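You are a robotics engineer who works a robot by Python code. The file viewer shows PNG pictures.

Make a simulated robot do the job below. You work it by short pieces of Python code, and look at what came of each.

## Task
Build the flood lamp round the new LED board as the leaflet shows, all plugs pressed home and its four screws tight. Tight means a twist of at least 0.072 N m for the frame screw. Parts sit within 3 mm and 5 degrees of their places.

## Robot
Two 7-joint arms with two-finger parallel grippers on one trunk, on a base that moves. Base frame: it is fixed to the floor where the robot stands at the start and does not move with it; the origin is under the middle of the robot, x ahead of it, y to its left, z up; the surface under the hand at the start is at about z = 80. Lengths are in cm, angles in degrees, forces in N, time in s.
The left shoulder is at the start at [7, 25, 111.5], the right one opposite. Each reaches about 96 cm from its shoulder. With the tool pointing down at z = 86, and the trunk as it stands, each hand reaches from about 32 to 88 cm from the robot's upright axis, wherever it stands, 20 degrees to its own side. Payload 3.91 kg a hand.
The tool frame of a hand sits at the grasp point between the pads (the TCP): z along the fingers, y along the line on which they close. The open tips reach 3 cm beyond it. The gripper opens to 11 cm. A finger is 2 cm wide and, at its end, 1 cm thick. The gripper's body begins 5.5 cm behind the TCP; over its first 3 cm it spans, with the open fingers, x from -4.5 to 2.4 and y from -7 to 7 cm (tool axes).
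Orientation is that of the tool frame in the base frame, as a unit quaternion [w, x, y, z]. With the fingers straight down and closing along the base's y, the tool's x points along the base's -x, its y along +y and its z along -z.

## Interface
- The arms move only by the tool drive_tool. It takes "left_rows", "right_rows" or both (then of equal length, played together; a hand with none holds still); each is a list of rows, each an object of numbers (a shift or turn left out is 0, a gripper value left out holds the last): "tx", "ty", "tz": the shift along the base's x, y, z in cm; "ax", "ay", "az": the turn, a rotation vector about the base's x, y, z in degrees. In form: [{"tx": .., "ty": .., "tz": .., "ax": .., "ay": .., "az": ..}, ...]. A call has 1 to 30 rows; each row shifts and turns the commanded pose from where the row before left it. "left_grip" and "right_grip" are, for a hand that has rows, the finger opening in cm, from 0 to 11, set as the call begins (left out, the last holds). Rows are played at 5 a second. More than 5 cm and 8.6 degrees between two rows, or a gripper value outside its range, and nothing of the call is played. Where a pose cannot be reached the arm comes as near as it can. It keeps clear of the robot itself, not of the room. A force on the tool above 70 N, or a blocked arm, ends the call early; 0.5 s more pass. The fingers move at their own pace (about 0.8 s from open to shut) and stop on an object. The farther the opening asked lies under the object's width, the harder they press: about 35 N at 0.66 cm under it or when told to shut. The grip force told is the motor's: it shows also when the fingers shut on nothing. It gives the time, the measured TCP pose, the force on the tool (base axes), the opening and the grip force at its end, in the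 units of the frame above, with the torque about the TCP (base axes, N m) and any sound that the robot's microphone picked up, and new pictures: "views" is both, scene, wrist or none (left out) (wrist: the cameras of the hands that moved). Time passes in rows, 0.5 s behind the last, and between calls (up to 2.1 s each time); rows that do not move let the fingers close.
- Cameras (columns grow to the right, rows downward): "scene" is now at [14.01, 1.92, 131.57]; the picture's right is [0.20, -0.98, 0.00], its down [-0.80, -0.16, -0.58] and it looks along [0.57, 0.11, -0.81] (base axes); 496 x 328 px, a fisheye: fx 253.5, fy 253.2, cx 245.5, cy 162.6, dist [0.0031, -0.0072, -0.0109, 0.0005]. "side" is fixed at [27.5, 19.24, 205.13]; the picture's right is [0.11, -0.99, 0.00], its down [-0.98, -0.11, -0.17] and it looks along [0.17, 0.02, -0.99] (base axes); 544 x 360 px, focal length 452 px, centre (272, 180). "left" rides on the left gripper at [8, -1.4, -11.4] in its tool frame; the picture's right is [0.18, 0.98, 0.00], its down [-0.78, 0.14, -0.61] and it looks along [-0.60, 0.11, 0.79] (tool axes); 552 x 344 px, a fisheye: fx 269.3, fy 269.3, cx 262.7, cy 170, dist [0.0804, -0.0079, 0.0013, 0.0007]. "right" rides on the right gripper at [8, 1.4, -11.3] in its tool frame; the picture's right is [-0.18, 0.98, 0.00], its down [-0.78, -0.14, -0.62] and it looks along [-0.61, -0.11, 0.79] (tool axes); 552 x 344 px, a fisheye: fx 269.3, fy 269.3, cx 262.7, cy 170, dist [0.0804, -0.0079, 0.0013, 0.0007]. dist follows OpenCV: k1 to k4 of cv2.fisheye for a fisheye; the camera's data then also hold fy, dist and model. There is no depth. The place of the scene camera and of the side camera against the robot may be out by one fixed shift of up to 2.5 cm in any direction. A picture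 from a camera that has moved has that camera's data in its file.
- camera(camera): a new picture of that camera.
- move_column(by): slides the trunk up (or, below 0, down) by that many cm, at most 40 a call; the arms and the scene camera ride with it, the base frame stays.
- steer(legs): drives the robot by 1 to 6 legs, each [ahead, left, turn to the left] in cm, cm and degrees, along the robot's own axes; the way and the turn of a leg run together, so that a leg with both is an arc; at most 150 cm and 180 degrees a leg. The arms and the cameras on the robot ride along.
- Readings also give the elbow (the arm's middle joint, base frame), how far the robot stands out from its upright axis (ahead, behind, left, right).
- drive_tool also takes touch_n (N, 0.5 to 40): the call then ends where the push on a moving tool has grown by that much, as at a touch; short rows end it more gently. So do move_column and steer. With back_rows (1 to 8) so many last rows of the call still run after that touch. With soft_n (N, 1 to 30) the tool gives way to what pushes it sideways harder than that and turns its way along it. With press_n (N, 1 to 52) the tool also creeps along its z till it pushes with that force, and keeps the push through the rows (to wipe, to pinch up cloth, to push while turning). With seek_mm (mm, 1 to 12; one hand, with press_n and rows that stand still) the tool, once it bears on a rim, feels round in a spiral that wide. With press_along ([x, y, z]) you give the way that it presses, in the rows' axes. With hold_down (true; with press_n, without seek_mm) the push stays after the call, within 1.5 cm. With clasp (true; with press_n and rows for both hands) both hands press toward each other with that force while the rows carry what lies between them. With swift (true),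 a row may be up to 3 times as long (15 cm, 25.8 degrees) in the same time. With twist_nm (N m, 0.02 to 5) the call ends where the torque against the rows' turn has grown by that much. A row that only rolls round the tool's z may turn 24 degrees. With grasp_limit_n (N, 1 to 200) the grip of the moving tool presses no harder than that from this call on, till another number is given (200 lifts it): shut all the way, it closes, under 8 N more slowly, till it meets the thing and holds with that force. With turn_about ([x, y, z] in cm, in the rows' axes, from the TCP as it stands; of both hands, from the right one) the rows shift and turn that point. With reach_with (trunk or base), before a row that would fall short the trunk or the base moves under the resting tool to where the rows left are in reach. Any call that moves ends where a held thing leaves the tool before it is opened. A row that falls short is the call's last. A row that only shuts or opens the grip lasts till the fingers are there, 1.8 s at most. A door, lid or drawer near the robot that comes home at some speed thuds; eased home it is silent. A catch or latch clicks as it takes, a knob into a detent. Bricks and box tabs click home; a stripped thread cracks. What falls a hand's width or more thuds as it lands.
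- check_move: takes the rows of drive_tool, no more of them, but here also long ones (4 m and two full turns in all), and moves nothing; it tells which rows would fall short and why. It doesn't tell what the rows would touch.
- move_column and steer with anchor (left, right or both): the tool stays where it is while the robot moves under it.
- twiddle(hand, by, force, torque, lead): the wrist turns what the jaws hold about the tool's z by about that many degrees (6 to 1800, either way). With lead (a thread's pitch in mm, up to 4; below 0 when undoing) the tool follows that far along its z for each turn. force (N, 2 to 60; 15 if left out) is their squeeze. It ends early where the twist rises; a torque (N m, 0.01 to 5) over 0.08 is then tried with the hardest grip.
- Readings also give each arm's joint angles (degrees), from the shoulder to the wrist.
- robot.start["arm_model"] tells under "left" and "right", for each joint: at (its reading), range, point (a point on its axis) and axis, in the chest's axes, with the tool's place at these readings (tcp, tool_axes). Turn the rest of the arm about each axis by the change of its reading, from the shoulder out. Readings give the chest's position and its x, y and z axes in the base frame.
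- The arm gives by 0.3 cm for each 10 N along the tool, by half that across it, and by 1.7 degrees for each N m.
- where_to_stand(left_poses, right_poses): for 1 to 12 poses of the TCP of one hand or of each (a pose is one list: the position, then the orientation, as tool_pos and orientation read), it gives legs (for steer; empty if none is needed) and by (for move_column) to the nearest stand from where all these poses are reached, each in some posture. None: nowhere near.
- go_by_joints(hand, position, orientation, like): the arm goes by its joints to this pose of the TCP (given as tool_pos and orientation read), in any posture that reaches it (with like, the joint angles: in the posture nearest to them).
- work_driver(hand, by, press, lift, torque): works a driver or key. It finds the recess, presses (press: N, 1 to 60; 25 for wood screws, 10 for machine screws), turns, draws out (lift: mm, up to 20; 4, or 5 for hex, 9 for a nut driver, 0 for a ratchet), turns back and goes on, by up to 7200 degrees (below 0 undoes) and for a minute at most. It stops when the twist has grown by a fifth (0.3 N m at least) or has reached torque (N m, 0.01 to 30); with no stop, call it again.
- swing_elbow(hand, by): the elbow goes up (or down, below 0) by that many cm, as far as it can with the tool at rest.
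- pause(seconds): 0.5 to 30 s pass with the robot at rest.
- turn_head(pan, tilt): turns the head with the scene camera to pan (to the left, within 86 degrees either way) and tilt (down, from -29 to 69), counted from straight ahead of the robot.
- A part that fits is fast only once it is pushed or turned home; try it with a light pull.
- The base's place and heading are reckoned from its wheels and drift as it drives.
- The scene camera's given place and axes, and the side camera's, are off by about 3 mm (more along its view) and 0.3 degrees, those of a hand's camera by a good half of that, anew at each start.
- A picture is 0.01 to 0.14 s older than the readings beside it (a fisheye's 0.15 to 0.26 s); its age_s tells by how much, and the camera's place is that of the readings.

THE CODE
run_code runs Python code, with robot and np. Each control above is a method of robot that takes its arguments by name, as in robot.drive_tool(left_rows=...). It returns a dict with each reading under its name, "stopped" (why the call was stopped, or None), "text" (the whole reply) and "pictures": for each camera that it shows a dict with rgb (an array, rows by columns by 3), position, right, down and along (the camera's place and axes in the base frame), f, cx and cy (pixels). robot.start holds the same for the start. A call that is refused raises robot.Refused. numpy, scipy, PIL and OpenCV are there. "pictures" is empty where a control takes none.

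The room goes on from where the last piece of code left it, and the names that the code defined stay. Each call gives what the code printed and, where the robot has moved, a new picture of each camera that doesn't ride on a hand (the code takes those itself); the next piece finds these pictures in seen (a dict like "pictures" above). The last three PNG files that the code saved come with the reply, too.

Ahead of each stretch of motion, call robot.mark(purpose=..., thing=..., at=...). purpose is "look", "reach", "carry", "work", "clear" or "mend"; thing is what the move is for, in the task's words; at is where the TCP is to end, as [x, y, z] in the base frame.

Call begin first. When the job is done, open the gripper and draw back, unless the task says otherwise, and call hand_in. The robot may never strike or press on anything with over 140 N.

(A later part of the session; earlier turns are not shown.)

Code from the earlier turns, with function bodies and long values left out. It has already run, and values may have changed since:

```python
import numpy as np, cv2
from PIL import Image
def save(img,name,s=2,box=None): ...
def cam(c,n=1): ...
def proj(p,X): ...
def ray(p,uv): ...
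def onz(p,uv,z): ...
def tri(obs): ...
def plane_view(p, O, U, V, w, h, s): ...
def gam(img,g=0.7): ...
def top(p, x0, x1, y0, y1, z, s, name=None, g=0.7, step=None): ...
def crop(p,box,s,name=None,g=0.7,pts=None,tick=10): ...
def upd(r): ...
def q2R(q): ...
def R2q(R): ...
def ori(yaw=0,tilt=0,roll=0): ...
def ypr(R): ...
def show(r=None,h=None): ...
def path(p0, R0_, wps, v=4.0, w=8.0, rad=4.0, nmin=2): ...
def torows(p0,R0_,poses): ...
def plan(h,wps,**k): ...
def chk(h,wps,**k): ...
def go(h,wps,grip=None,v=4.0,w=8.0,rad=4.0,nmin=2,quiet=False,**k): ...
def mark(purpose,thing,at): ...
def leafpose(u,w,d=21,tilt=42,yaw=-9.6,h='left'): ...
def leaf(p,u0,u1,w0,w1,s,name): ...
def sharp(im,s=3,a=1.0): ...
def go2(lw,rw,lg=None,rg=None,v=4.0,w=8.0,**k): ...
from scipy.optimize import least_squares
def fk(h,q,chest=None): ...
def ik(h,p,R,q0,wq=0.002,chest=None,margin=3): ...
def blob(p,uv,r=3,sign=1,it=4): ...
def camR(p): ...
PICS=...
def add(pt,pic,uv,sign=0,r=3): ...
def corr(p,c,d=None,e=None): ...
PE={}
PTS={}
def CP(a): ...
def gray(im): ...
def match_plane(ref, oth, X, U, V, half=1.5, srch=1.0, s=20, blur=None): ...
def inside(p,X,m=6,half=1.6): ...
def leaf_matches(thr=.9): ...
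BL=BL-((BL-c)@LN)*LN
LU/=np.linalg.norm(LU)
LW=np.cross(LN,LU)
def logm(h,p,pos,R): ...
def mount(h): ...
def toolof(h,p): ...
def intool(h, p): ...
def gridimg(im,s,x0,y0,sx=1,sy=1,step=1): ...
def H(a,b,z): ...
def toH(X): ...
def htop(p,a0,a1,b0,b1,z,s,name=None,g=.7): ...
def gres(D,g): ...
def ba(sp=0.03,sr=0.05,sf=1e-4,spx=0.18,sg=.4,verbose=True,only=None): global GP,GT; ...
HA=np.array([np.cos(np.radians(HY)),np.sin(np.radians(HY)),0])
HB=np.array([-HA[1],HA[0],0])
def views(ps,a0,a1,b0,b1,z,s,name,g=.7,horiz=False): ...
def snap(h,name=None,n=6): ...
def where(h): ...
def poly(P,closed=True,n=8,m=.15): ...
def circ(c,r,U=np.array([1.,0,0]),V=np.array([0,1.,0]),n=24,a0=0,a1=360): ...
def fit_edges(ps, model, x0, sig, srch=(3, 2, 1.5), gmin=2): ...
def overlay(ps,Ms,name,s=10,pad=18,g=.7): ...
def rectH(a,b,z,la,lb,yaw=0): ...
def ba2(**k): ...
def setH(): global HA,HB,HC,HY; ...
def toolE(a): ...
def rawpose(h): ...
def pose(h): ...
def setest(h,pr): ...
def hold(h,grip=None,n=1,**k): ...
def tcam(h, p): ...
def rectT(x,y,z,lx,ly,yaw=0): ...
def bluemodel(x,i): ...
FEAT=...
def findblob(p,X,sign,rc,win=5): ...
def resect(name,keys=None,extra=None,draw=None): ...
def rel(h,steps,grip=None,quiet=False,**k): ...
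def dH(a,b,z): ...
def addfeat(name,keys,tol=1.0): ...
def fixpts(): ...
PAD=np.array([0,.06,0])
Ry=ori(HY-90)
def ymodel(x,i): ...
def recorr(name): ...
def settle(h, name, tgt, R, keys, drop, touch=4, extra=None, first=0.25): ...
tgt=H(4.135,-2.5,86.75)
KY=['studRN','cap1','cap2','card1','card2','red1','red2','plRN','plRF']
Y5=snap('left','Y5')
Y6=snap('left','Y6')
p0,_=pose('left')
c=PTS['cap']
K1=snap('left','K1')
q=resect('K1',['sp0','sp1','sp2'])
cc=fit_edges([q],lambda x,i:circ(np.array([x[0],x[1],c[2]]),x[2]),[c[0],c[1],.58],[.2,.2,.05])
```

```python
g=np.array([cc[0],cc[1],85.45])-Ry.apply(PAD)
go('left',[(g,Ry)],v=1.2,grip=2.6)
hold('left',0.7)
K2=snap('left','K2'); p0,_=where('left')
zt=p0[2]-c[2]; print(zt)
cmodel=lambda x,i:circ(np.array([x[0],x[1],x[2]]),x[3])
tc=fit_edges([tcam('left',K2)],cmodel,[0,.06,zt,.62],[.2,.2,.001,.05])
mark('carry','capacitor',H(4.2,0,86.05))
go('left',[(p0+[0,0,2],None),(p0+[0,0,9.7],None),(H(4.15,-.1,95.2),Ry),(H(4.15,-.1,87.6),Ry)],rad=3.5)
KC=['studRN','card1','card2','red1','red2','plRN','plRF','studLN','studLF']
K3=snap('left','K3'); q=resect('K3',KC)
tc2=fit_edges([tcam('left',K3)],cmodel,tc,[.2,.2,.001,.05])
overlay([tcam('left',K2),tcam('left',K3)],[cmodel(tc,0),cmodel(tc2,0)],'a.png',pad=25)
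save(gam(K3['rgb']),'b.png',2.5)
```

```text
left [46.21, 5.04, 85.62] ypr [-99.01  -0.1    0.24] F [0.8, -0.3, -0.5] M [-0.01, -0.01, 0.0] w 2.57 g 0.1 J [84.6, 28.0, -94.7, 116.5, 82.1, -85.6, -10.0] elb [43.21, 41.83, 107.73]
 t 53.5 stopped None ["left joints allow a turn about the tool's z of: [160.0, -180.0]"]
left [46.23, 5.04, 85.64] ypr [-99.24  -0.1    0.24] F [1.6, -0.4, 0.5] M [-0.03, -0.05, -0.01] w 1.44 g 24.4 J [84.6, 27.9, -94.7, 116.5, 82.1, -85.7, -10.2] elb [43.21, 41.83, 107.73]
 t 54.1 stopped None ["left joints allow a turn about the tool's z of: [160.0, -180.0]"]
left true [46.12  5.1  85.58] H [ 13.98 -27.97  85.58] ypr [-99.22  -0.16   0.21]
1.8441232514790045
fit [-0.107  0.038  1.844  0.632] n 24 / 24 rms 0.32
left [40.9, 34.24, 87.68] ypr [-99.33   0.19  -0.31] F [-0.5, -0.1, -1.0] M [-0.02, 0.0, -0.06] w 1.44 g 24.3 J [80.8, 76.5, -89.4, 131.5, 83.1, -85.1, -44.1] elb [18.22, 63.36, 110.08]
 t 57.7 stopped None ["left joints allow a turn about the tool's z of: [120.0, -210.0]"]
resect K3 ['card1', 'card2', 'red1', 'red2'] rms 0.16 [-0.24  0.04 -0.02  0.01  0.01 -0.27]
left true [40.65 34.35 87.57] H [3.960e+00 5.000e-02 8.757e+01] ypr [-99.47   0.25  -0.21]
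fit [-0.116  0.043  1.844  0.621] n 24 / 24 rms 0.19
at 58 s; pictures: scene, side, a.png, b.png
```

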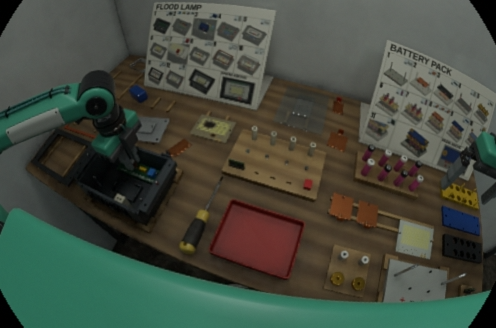

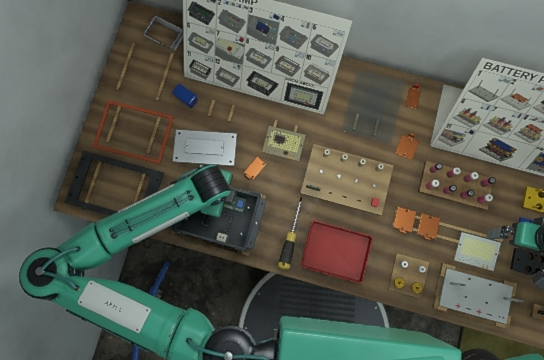

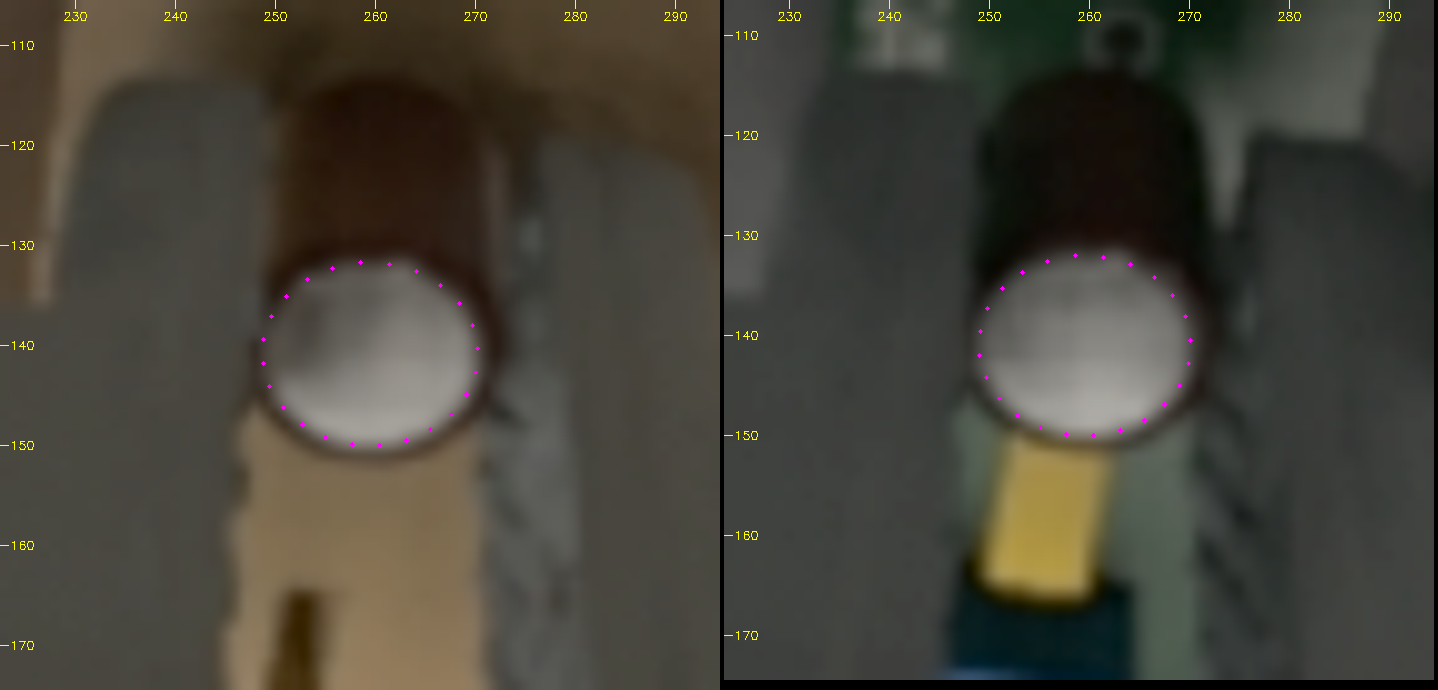

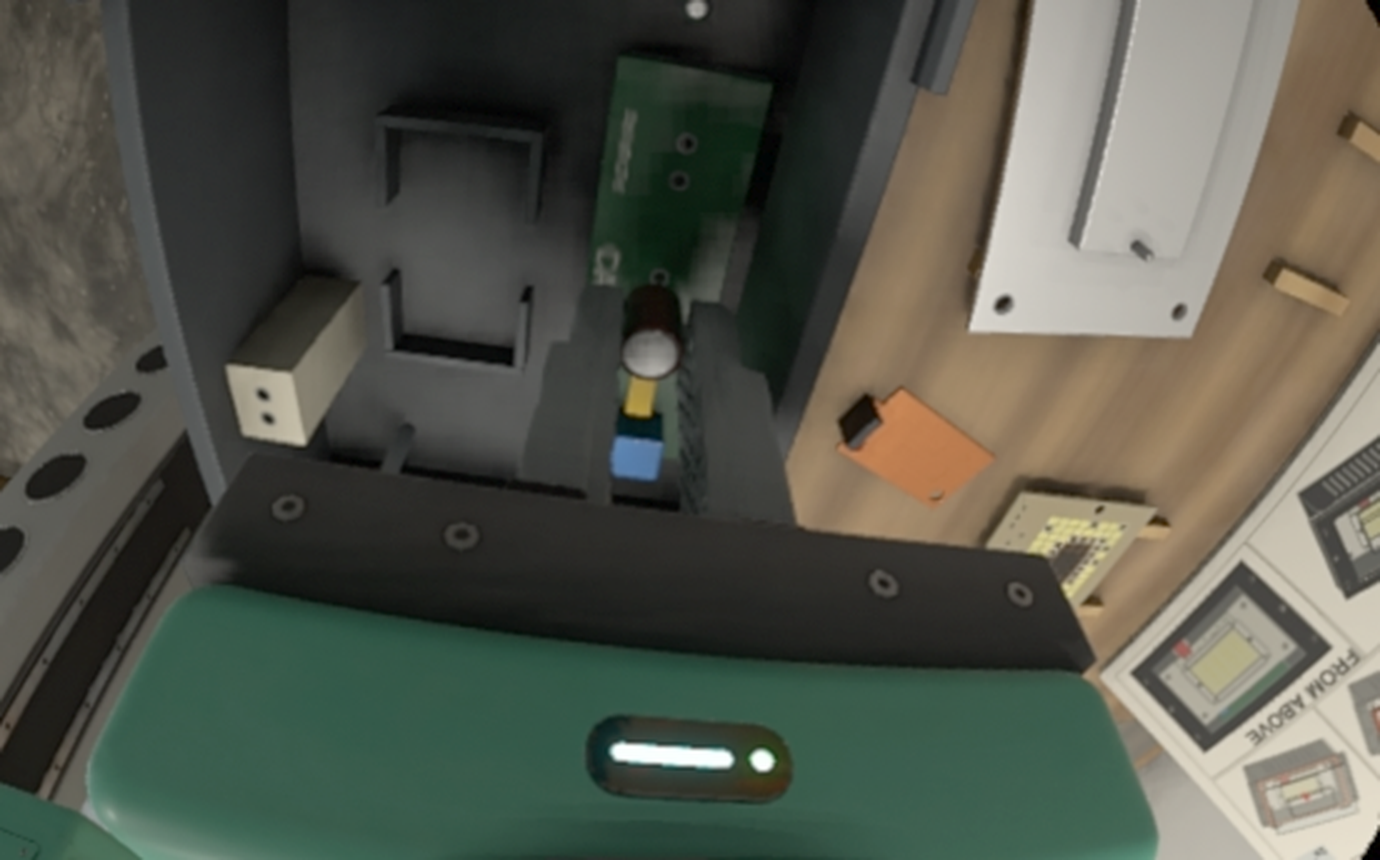

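```python
q=CP('K3')
for k,uv,sg,r_ in(('cap1',(263.4,110.5),-1,2),('plRN',(401.5,121.3),-1,4),('plRF',(471.5,124.5),-1,4),('studLF',(278.5,3.3),1,4),('card1',(274.5,57),-1,2),('card2',(272,72.3),-1,2)):
    u=blob(K3,uv,r_,sg); print(k,(u-proj(q,PTS[k])).round(1))
tgt=H(4.155,0.05,0); p,_=pose('left'); d=tgt-p; print(toH(p),d@HA,d@HB)
mark('work','capacitor',H(4.155,.05,86.05))
go('left',[(H(4.155,.05,86.95),Ry)],v=.5)
r=settle('left','K4',tgt,Ry,['card1','card2','red1','red2'],1.2,first=.15)
K5=snap('left','K5'); q=resect('K5',['card1','card2','red1','red2'])
```

```text
cap1 [-0.1 -0.5]
plRN [-1.2  0.8]
plRF [-1.1  0.8]
studLF [-1.2  0.1]
card1 [ 0.3 -0. ]
card2 [-0.3 -0. ]
[3.95684345e+00 4.57749321e-02 8.75701043e+01] 0.19815655220524564 0.004225067896470045
left [41.08, 34.1, 86.97] ypr [-98.76   0.24   0.1 ] F [1.3, 0.2, 0.7] M [0.0, -0.02, 0.01] w 1.44 g 24.2 J [80.0, 76.3, -89.8, 131.4, 81.8, -84.2, -43.4] elb [17.96, 63.22, 109.94]
 t 58.6 stopped None ["left joints allow a turn about the tool's z of: [130.0, -210.0]"]
resect K4 ['card1', 'card2', 'red1', 'red2'] rms 0.09 [-0.16 -0.04  0.15 -0.07  0.03 -0.23]
left true [40.8 34.2 87.1] H [ 4.13e+00 -8.00e-02  8.71e+01] ypr [-99.06   0.19   0.19]
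corr 0.03 0.13
left [41.06, 34.26, 86.79] ypr [-98.92   0.24   0.1 ] F [-0.5, -0.6, -1.3] M [-0.02, 0.01, -0.05] w 1.44 g 24.3 J [79.6, 76.4, -89.8, 131.2, 81.5, -83.9, -43.6] elb [17.96, 63.22, 109.94]
 t 60.0 stopped stopped in row 4 (left hand): the force on the tool changed by as much as was asked; the commanded pose now lies on the row's line, as far along as the tool got ["left joints allow a turn about the tool's z of: [120.0, -210.0]", "stopped in row 4 (left hand): the force on the tool changed by as much as was asked; the commanded pose now lies on the row's line, as far along as the tool got"]
resect K5 ['card1', 'card2', 'red1', 'red2'] rms 0.21 [-0.1   0.04 -0.01  0.03  0.04  0.01]
left true [40.85 34.32 86.67] H [4.160e+00 4.000e-02 8.667e+01] ypr [-9.89e+01  2.30e-01  5.00e-02]
at 60 s; pictures: scene, side
```

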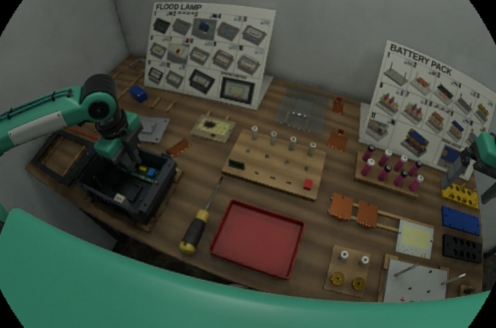

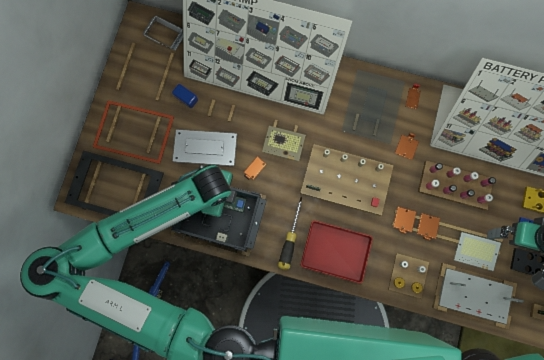

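```python
r=hold('left',n=3,press_n=18,seek_mm=2)
K6=snap('left','K6'); q=resect('K6',['card1','card2','red1','red2'])
fit_edges([tcam('left',K6)],cmodel,tc2,[.2,.2,.001,.05])
crop(K6,(200,40,330,200),6,'b.png');
# the card on the tray, from pictures already taken
ps=[CP(a) for a in('K1','T1','B2')]
views(ps,12.5,16,-26,-20,83.5,120,'a.png',horiz=False)
```

```text
left [41.11, 34.22, 85.78] ypr [-98.92  -0.31  -0.19] F [-1.2, -1.4, 1.1] M [-0.1, 0.03, -0.05] w 1.44 g 24.7 J [78.5, 75.9, -90.2, 130.8, 80.2, -83.5, -43.3] elb [18.57, 63.31, 109.58]
 t 63.3 stopped stopped in row 3 (left hand): it sank and bears again, or is held from two sides; the commanded pose is now the measured one ["left joints allow a turn about the tool's z of: [130.0, -210.0]", 'the left tool went since the first touch: [0.01, -0.02, -0.81]', 'heard: snap', 'stopped in row 3 (left hand): it sank and bears again, or is held from two sides; the commanded pose is now the measured one']
resect K6 ['card1', 'card2', 'red1', 'red2'] rms 0.1 [-0.18  0.02  0.02 -0.    0.03 -0.09]
left true [40.84 34.25 85.77] H [ 4.160e+00 -3.000e-02  8.577e+01] ypr [-98.99  -0.23  -0.13]
fit [-0.277  0.08   1.844  0.639] n 24 / 24 rms 0.15
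at 63 s; pictures: scene, side, b.png, a.png
```

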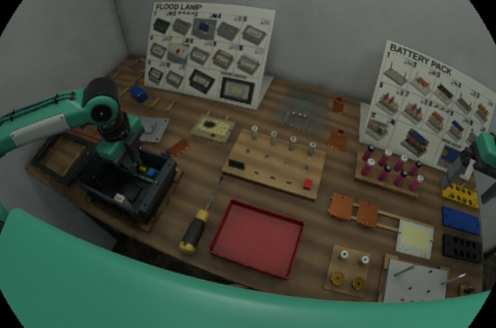

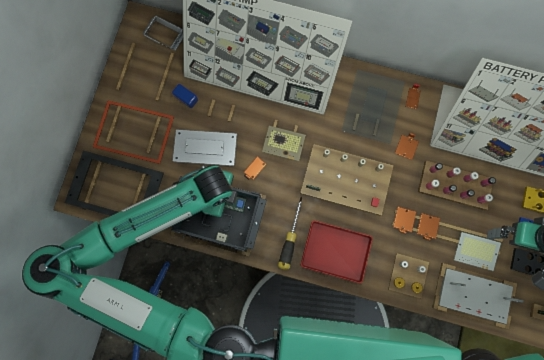

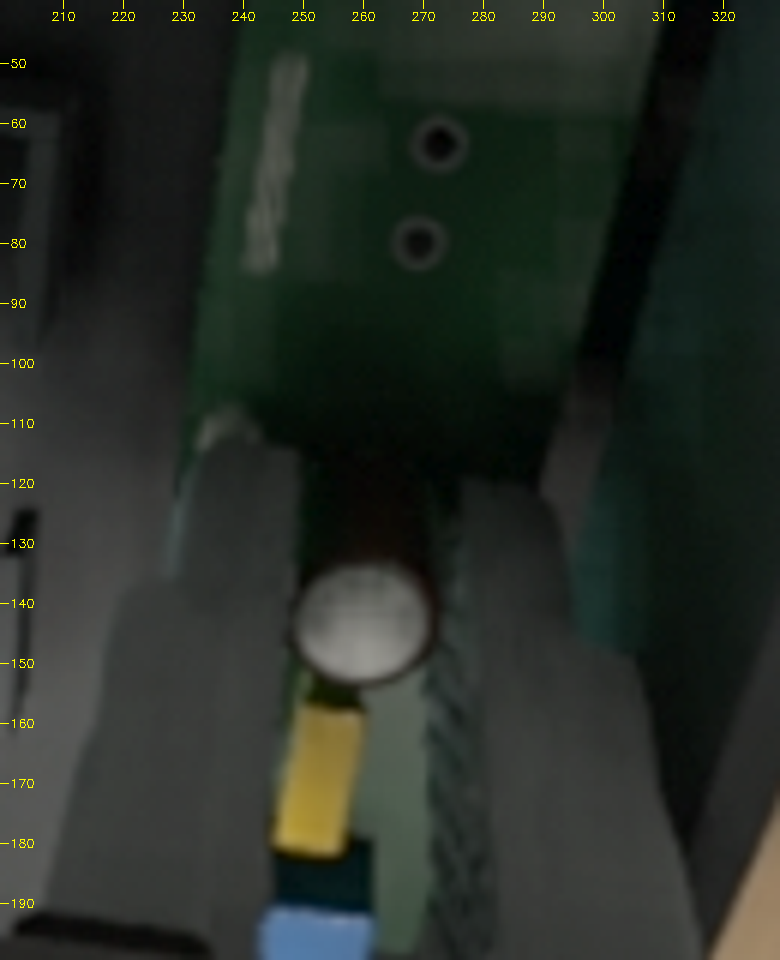

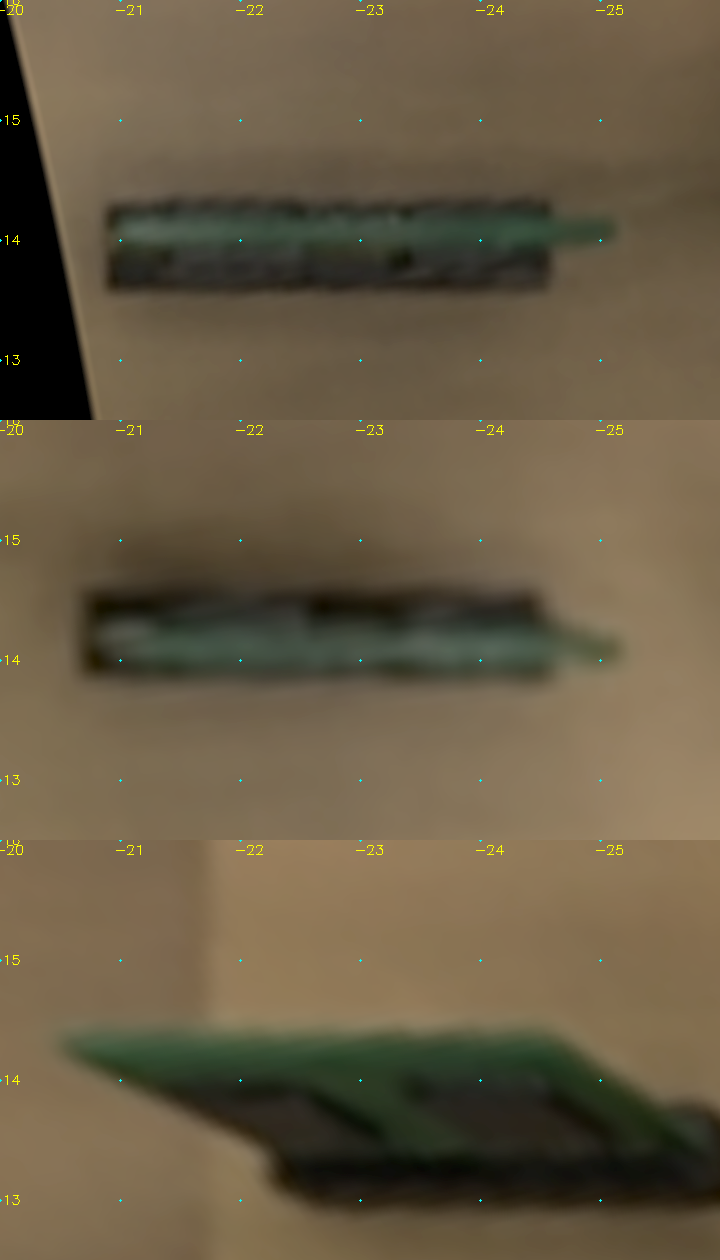

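```python
mark('clear','capacitor',H(4.16,0,93))
hold('left',1.9)
p0,_=pose('left')
mark('reach','dimmer card',H(14.06,-23.0,85.5))
go('left',[(p0+[0,0,9],None),(H(14.04,-23,94.5),Ry),(H(14.04,-23.0,88.9),Ry)],rad=3)
D1=snap('left','D1'); q=resect('D1',['sp0','sp1'])
crop(D1,(220,50,310,160),9,'a.png')
views([q,CP('K1'),CP('B2')],12.5,16,-26,-20,83.85,120,'b.png')
```

```text
left [41.11, 34.23, 85.82] ypr [-98.92  -0.67   0.27] F [0.5, 0.1, 0.1] M [0.01, 0.03, 0.02] w 1.86 g 0.1 J [78.4, 76.0, -90.1, 131.1, 79.7, -83.4, -43.1] elb [18.61, 63.06, 109.28]
 t 64.1 stopped None ["left joints allow a turn about the tool's z of: [130.0, -210.0]"]
left [46.75, 10.08, 89.03] ypr [-9.892e+01 -7.000e-02 -9.000e-02] F [0.3, 0.6, -0.3] M [0.02, -0.02, 0.02] w 1.86 g 0.1 J [84.1, 35.6, -89.4, 119.4, 84.2, -89.9, -15.1] elb [40.36, 47.03, 108.37]
 t 67.3 stopped None ["left joints allow a turn about the tool's z of: [150.0, -190.0]"]
resect D1 ['sp0', 'sp1'] rms 0.03 [-0.03 -0.06  0.03 -0.05  0.01 -0.03]
left true [46.66 10.02 88.97] H [ 13.74 -23.03  88.97] ypr [-9.882e+01  7.000e-02  3.000e-02]
at 67 s; pictures: scene, side, a.png, b.png
```

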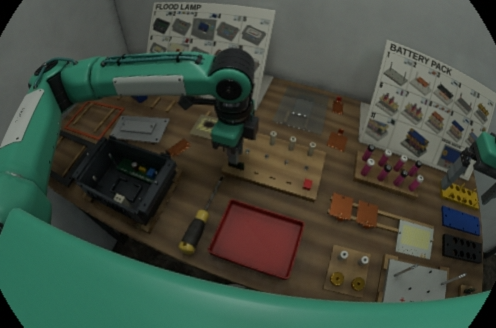

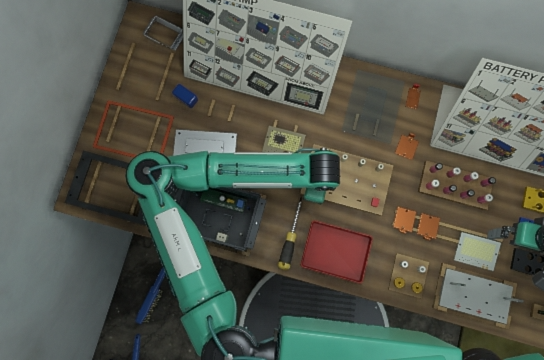

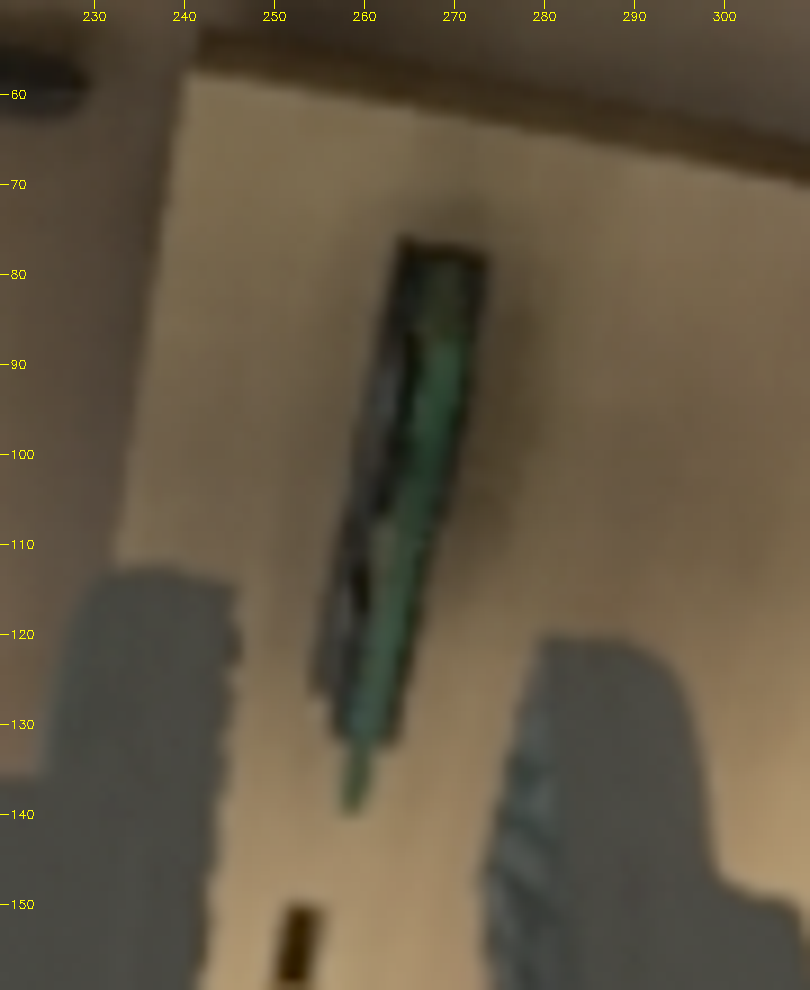

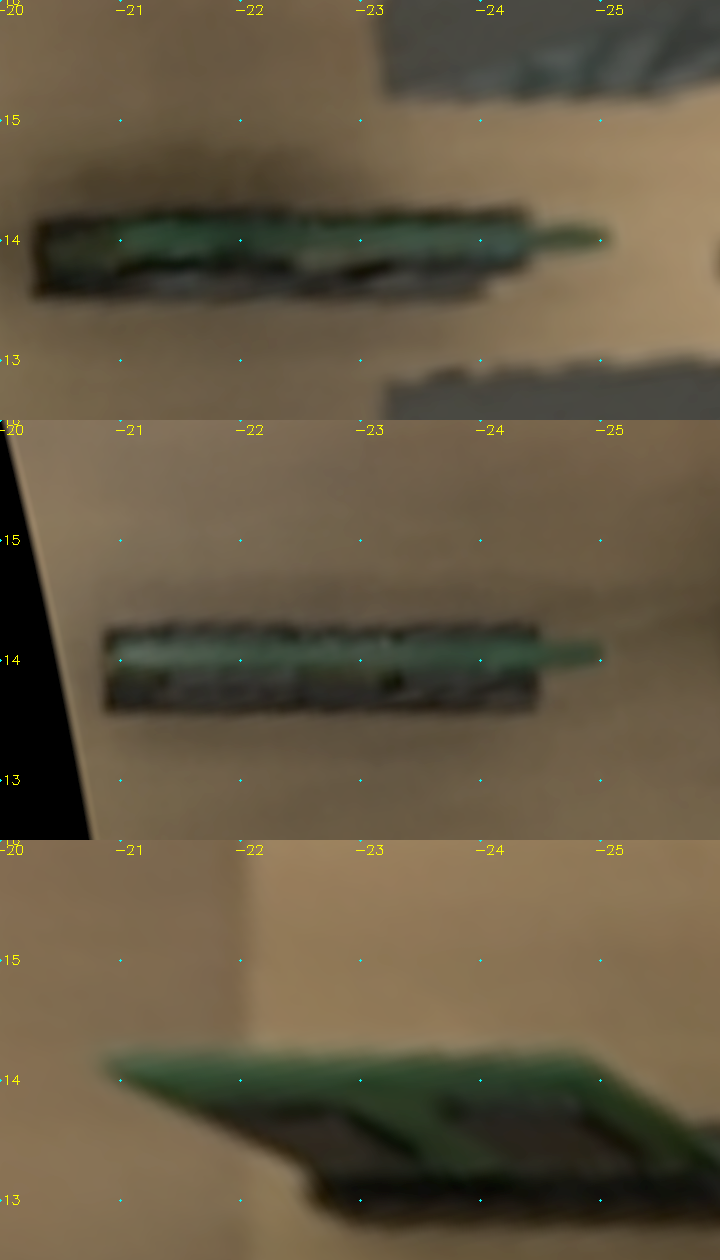

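```python
g=H(14.02,-23.01,85.45)-Ry.apply(PAD)
go('left',[(g,Ry)],v=1.2)
hold('left',0.0)
D2=snap('left','D2'); p0,_=where('left')
mark('carry','dimmer card',H(4.2,3.57,86.05))
go('left',[(p0+[0,0,2],None),(p0+[0,0,9.7],None),(H(4.15,3.55,95.2),Ry),(H(4.15,3.55,87.4),Ry)],rad=3.5)
D3=snap('left','D3')
a=crop(D2,(220,70,310,190),8); b=crop(D3,(220,70,310,190),8); Image.fromarray(np.concatenate([a,b],1)).save('a.png')
save(gam(D3['rgb']),'b.png',2.5)
```

```text
left [47.21, 9.87, 85.16] ypr [-99.49  -0.15  -0.17] F [0.6, 0.6, -0.1] M [0.0, 0.02, -0.01] w 1.86 g 0.3 J [80.7, 35.3, -91.6, 117.8, 80.0, -87.5, -16.5] elb [40.69, 46.77, 106.72]
 t 68.7 stopped None ["left joints allow a turn about the tool's z of: [150.0, -190.0]"]
left [47.18, 9.86, 85.19] ypr [-99.49  -0.15  -0.17] F [0.1, -0.1, 0.3] M [-0.02, -0.01, -0.01] w 0.52 g 35.2 J [80.8, 35.2, -91.6, 117.8, 80.1, -87.6, -16.5] elb [40.25, 46.54, 106.19]
 t 69.3 stopped None ["left joints allow a turn about the tool's z of: [150.0, -190.0]"]
left true [47.13  9.96 85.22] H [ 14.21 -23.02  85.22] ypr [-99.43  -0.12  -0.18]
left [41.47, 37.84, 87.42] ypr [-98.92   0.17  -0.15] F [-0.1, 0.5, 0.0] M [0.01, -0.01, 0.0] w 0.52 g 35.0 J [78.8, 80.7, -87.1, 128.9, 83.6, -84.8, -50.4] elb [15.49, 63.96, 110.02]
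 t 72.8 stopped None ["left joints allow a turn about the tool's z of: [120.0, -220.0]"]
at 73 s; pictures: scene, side, a.png, b.png
```

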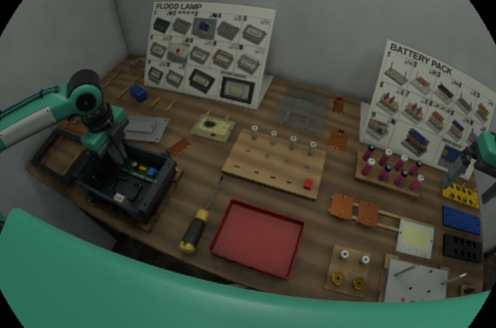

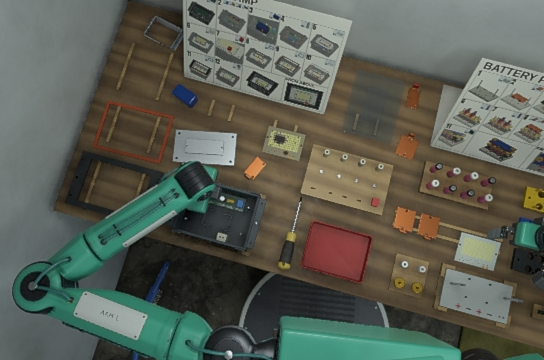

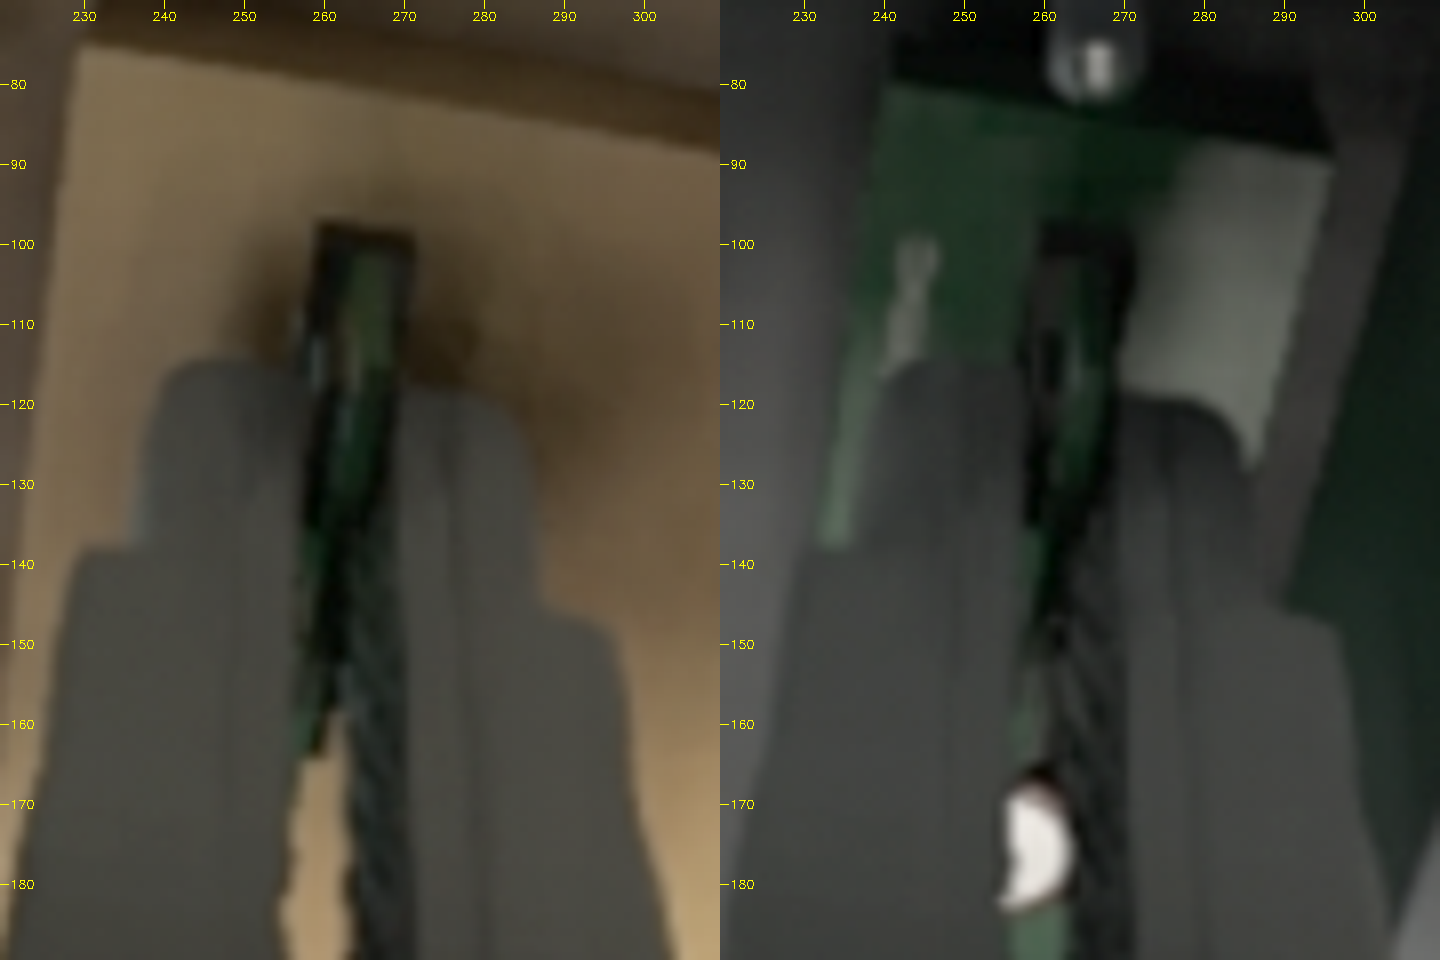

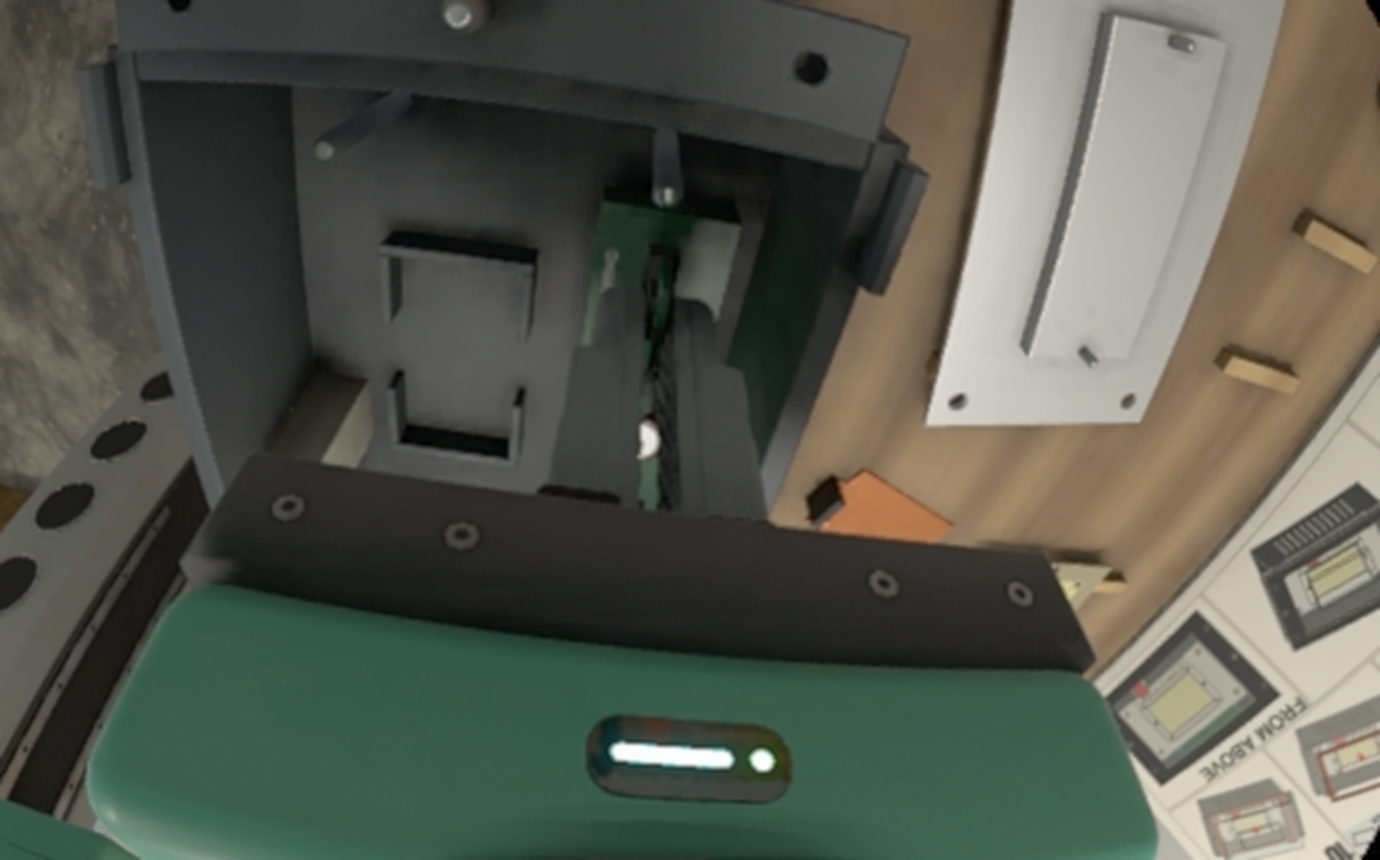

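```python
qt=tcam('left',D2)
def ont(q,uv,z):
    d=ray(q,np.array(uv,float)); return q['position']+d*(z-q['position'][2])/d[2]
print(ont(qt,(265.2,97.8),3.6).round(2),ont(qt,(258,164),1.27).round(2))
print('pcb K3',toH(onz(CP('K3'),np.array([(247.3,22.5),(308.3,33)]),82.25)).round(2),'B4',toH(onz(CP('B4'),np.array([(398.5,112),(381,151.5)]),82.25)).round(2),'H1',toH(onz(CP('H1'),np.array([(258.7,62.3),(289.5,68)]),82.25)).round(2))
ex=[('holeLF',PTS['holeLF'],blob(D3,(324.5,27),8,-1)),('studLN',PTS['studLN'],blob(D3,(129.5,60),4,1)),('studLF',PTS['studLF'],np.array([265.0,78.3])),('pinL',PTS['pinL'],blob(D3,(183.3,5.8),5,1))]
for k,X,u in ex: print(k,u.round(1),(u-proj(D3,X)).round(1))
def resect_m(name,ex):
    p,h=PICS[name]; X=np.array([o[1] for o in ex]); U=np.array([o[2] for o in ex])
    f=lambda e:np.r_[((proj(corr(p,h,e=e),X)-U)/.3).ravel(),e/np.array([.1]*3+[.12]*3)]
    e=least_squares(f,np.zeros(6),loss='soft_l1').x; PE[name]=e; r=proj(corr(p,h,e=e),X)-U
    print('resect',name,{o[0]:x.round(1).tolist() for o,x in zip(ex,r)},e.round(2))
    q=CP(name); q['tool']=toolE(name); setest(h,q['tool']); where(h); return q
q=resect_m('D3',ex)
print('pcb D3',toH(onz(q,np.array([(240.5,79.5),(296,89.5)]),82.25)).round(2))
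```

```text
[1.91 0.02 3.6 ] [-1.35  0.17  1.27]
pcb K3 [[ 2.2   5.89 82.25]
 [ 5.89  5.95 82.25]] B4 [[ 2.13  5.82 82.25]
 [ 5.93  5.93 82.25]] H1 [[ 2.16  5.98 82.25]
 [ 5.95  6.   82.25]]
holeLF [324.3  27.2] [3.8 3.6]
studLN [129.8  60.1] [4.8 2. ]
studLF [265.   78.3] [1.7 2.1]
pinL [182.9   7.2] [5.  4.3]
resect D3 {'holeLF': [-0.8, 0.1], 'studLN': [-0.7, 0.1], 'studLF': [1.4, 0.2], 'pinL': [0.2, -0.4]} [-0.13  0.16  0.09 -0.05  0.09 -0.06]
left true [41.21 38.07 87.46] H [ 3.92  3.8  87.46] ypr [-98.84   0.16  -0.25]
pcb D3 [[ 2.25  6.01 82.25]
 [ 5.92  6.01 82.25]]
at 73 s; pictures: none, as the robot has not moved
```

```python
PTS['pcbLN']=H(2.19,5.95,82.25); PTS['pcbLF']=H(5.92,5.97,82.25)
tgt=H(4.14,3.61,0)
mark('work','dimmer card',H(4.14,3.61,85.85))
go('left',[(H(4.12,3.63,86.85),Ry)],v=.5)
D4=snap('left','D4')
def auto_ex(q,items):
    ex=[]
    for k,sg,r_ in items:
        u=findblob(q,PTS[k],sg,r_,win=8)
        if u is not None: ex.append((k,PTS[k],u))
    return ex
DI=[('holeLF',-1,.22),('studLN',1,.18),('pinL',1,.2),('holeLN',-1,.22),('studLF',1,.18)]
q=resect_m('D4',auto_ex(D4,DI))
p,_=pose('left'); d=tgt-p; print(d@HA,d@HB)
htop(q,0,8,0,9,82.25,100,'a.png')
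```

```text
left [41.68, 37.74, 86.96] ypr [-9.892e+01 -3.000e-02  3.200e-01] F [0.7, -0.7, 0.0] M [0.01, -0.02, -0.01] w 0.52 g 34.7 J [78.2, 80.2, -87.4, 128.8, 82.5, -84.1, -50.0] elb [15.35, 64.21, 109.99]
 t 73.6 stopped None ["left joints allow a turn about the tool's z of: [120.0, -220.0]"]
resect D4 {'holeLF': [-0.2, -0.4], 'studLN': [-0.1, 0.0], 'studLF': [0.5, 0.4]} [-0.25  0.13  0.25 -0.03  0.03  0.1 ]
left true [41.4  37.8  87.11] H [ 4.16  3.57 87.11] ypr [-9.88e+01 -3.00e-02  2.40e-01]
-0.01544986260097281 0.04104421820835858
at 74 s; pictures: scene, side, a.png
```

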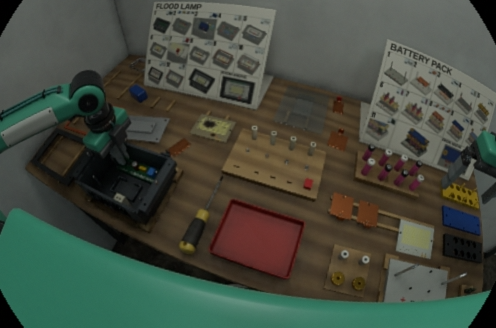

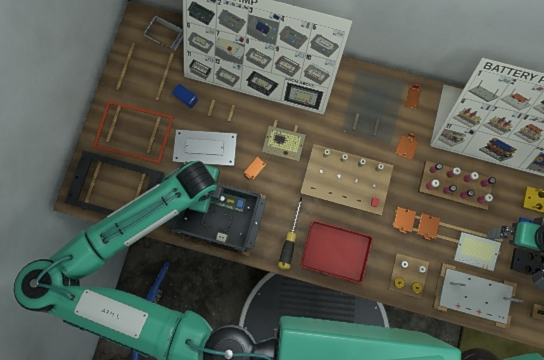

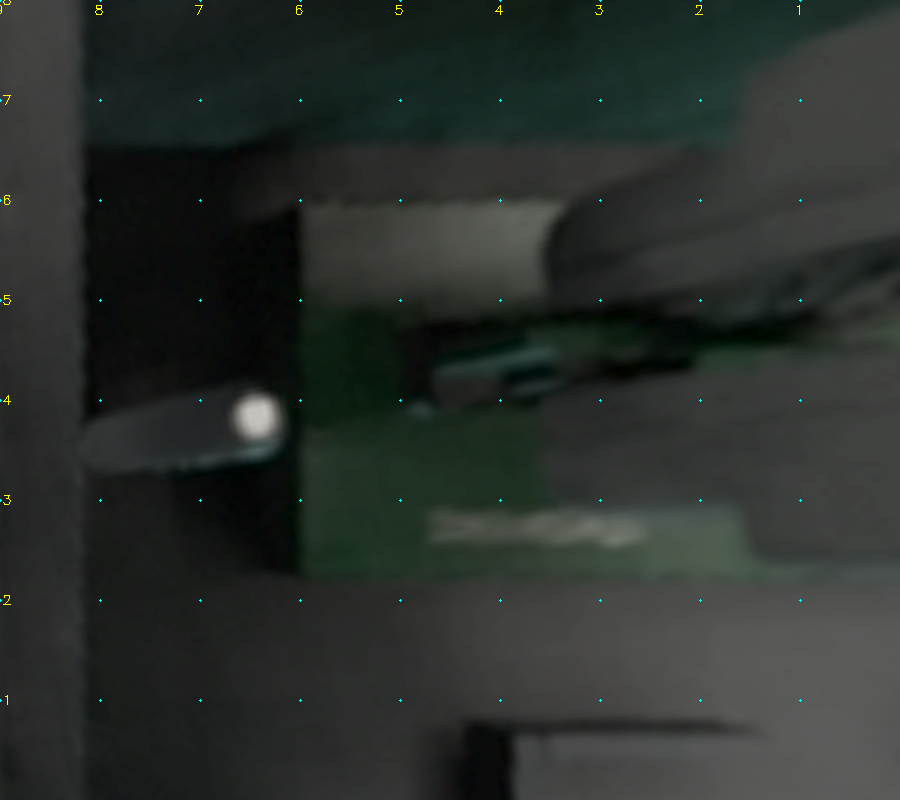

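```python
r=rel('left',[dH(0,.02,-.15)]+[dH(0,0,-.2)]*6,touch_n=4)
z0=pose('left')[0][2]; print(z0)
if r['stopped'] and z0<86.75:
    r=hold('left',n=3,press_n=18,seek_mm=2)
D5=snap('left','D5'); q=resect_m('D5',auto_ex(D5,DI))
htop(q,0,8,0,9,82.25,100,'a.png');
```

```text
left [41.55, 37.68, 86.54] ypr [-98.92  -0.1    0.24] F [0.4, 0.4, 0.1] M [0.02, -0.04, -0.03] w 0.52 g 34.7 J [77.6, 80.0, -87.5, 128.8, 81.9, -83.7, -49.8] elb [15.66, 64.08, 109.87]
 t 75.1 stopped stopped in row 5 (left hand): the force on the tool changed by as much as was asked; the commanded pose now lies on the row's line, as far along as the tool got ["left joints allow a turn about the tool's z of: [120.0, -220.0]", "stopped in row 5 (left hand): the force on the tool changed by as much as was asked; the commanded pose now lies on the row's line, as far along as the tool got"]
86.48811952849678
left [41.65, 37.7, 85.82] ypr [-9.941e+01 -7.000e-02 -9.000e-02] F [-1.3, -1.9, 2.7] M [-0.08, 0.05, 0.02] w 0.52 g 35.2 J [76.5, 79.9, -87.5, 128.1, 81.4, -83.0, -50.7] elb [15.41, 63.95, 109.66]
 t 79.0 stopped stopped in row 3 (left hand): it sank and bears again, or is held from two sides; the commanded pose is now the measured one ["left joints allow a turn about the tool's z of: [120.0, -220.0]", 'the left tool went since the first touch: [0.04, 0.14, -0.73]', 'heard: snap', 'stopped in row 3 (left hand): it sank and bears again, or is held from two sides; the commanded pose is now the measured one']
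resect D5 {'holeLF': [-0.2, -0.1], 'studLN': [-0.0, -0.2], 'studLF': [0.4, 0.5]} [-0.14  0.12 -0.03 -0.01 -0.02 -0.  ]
left true [41.43 37.82 85.73] H [ 4.18  3.59 85.73] ypr [-9.93e+01  8.00e-02 -0.00e+00]
at 79 s; pictures: scene, side, a.png
```

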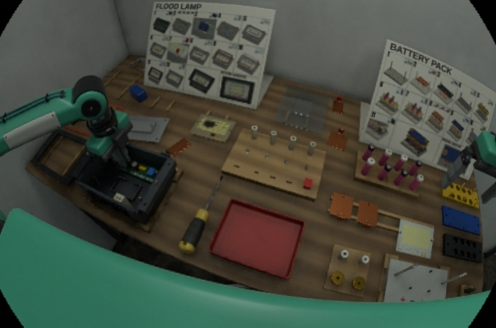

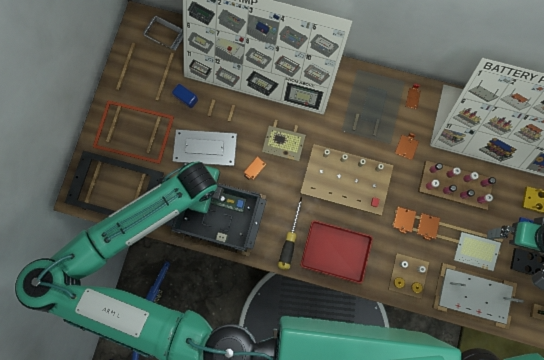

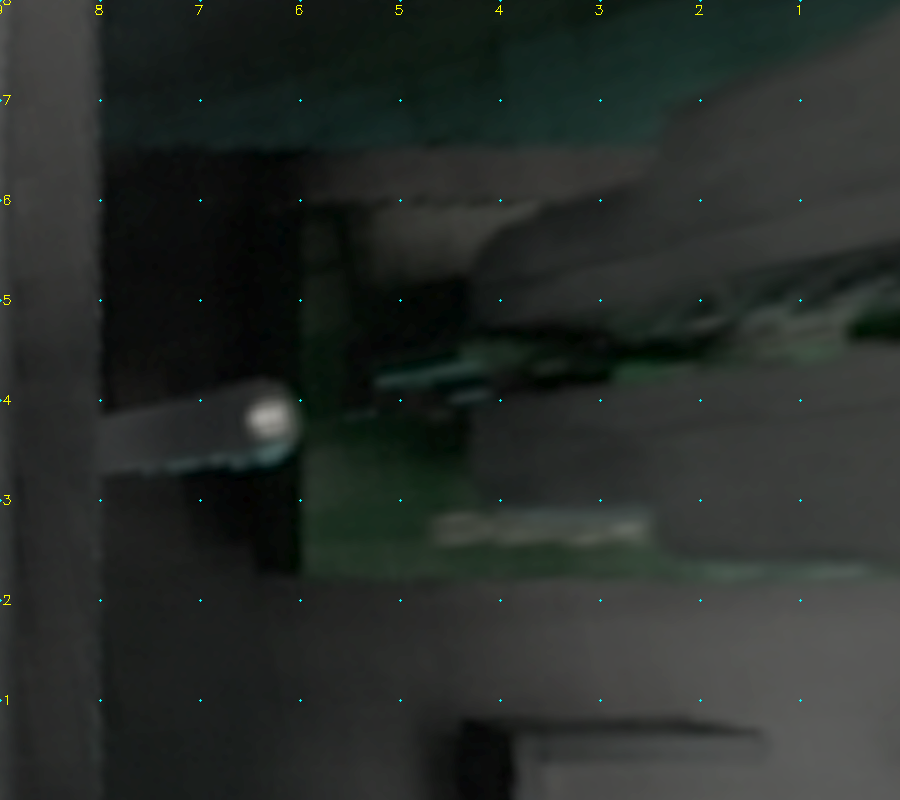

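```python
views([CP('K3'),CP('B4'),CP('H1')],-5,2,-5,5,81.9,50,'a.png',horiz=True,g=.5)
ims=[top(CP(a),66,76,43,55,83,40) for a in('S2','L0','H1','R0','C2','B2')]
Image.fromarray(np.concatenate([np.concatenate(ims[:3],1),np.concatenate(ims[3:],1)],0)).save('b.png')
im=plane_view(CP('LF1'),BL+17*LU+27*LW,LU,-LW,17,10,85); Image.fromarray(sharp(gam(im,.8),5)).save('c.png')
```

```text
at 79 s; pictures: a.png, b.png, c.png
```

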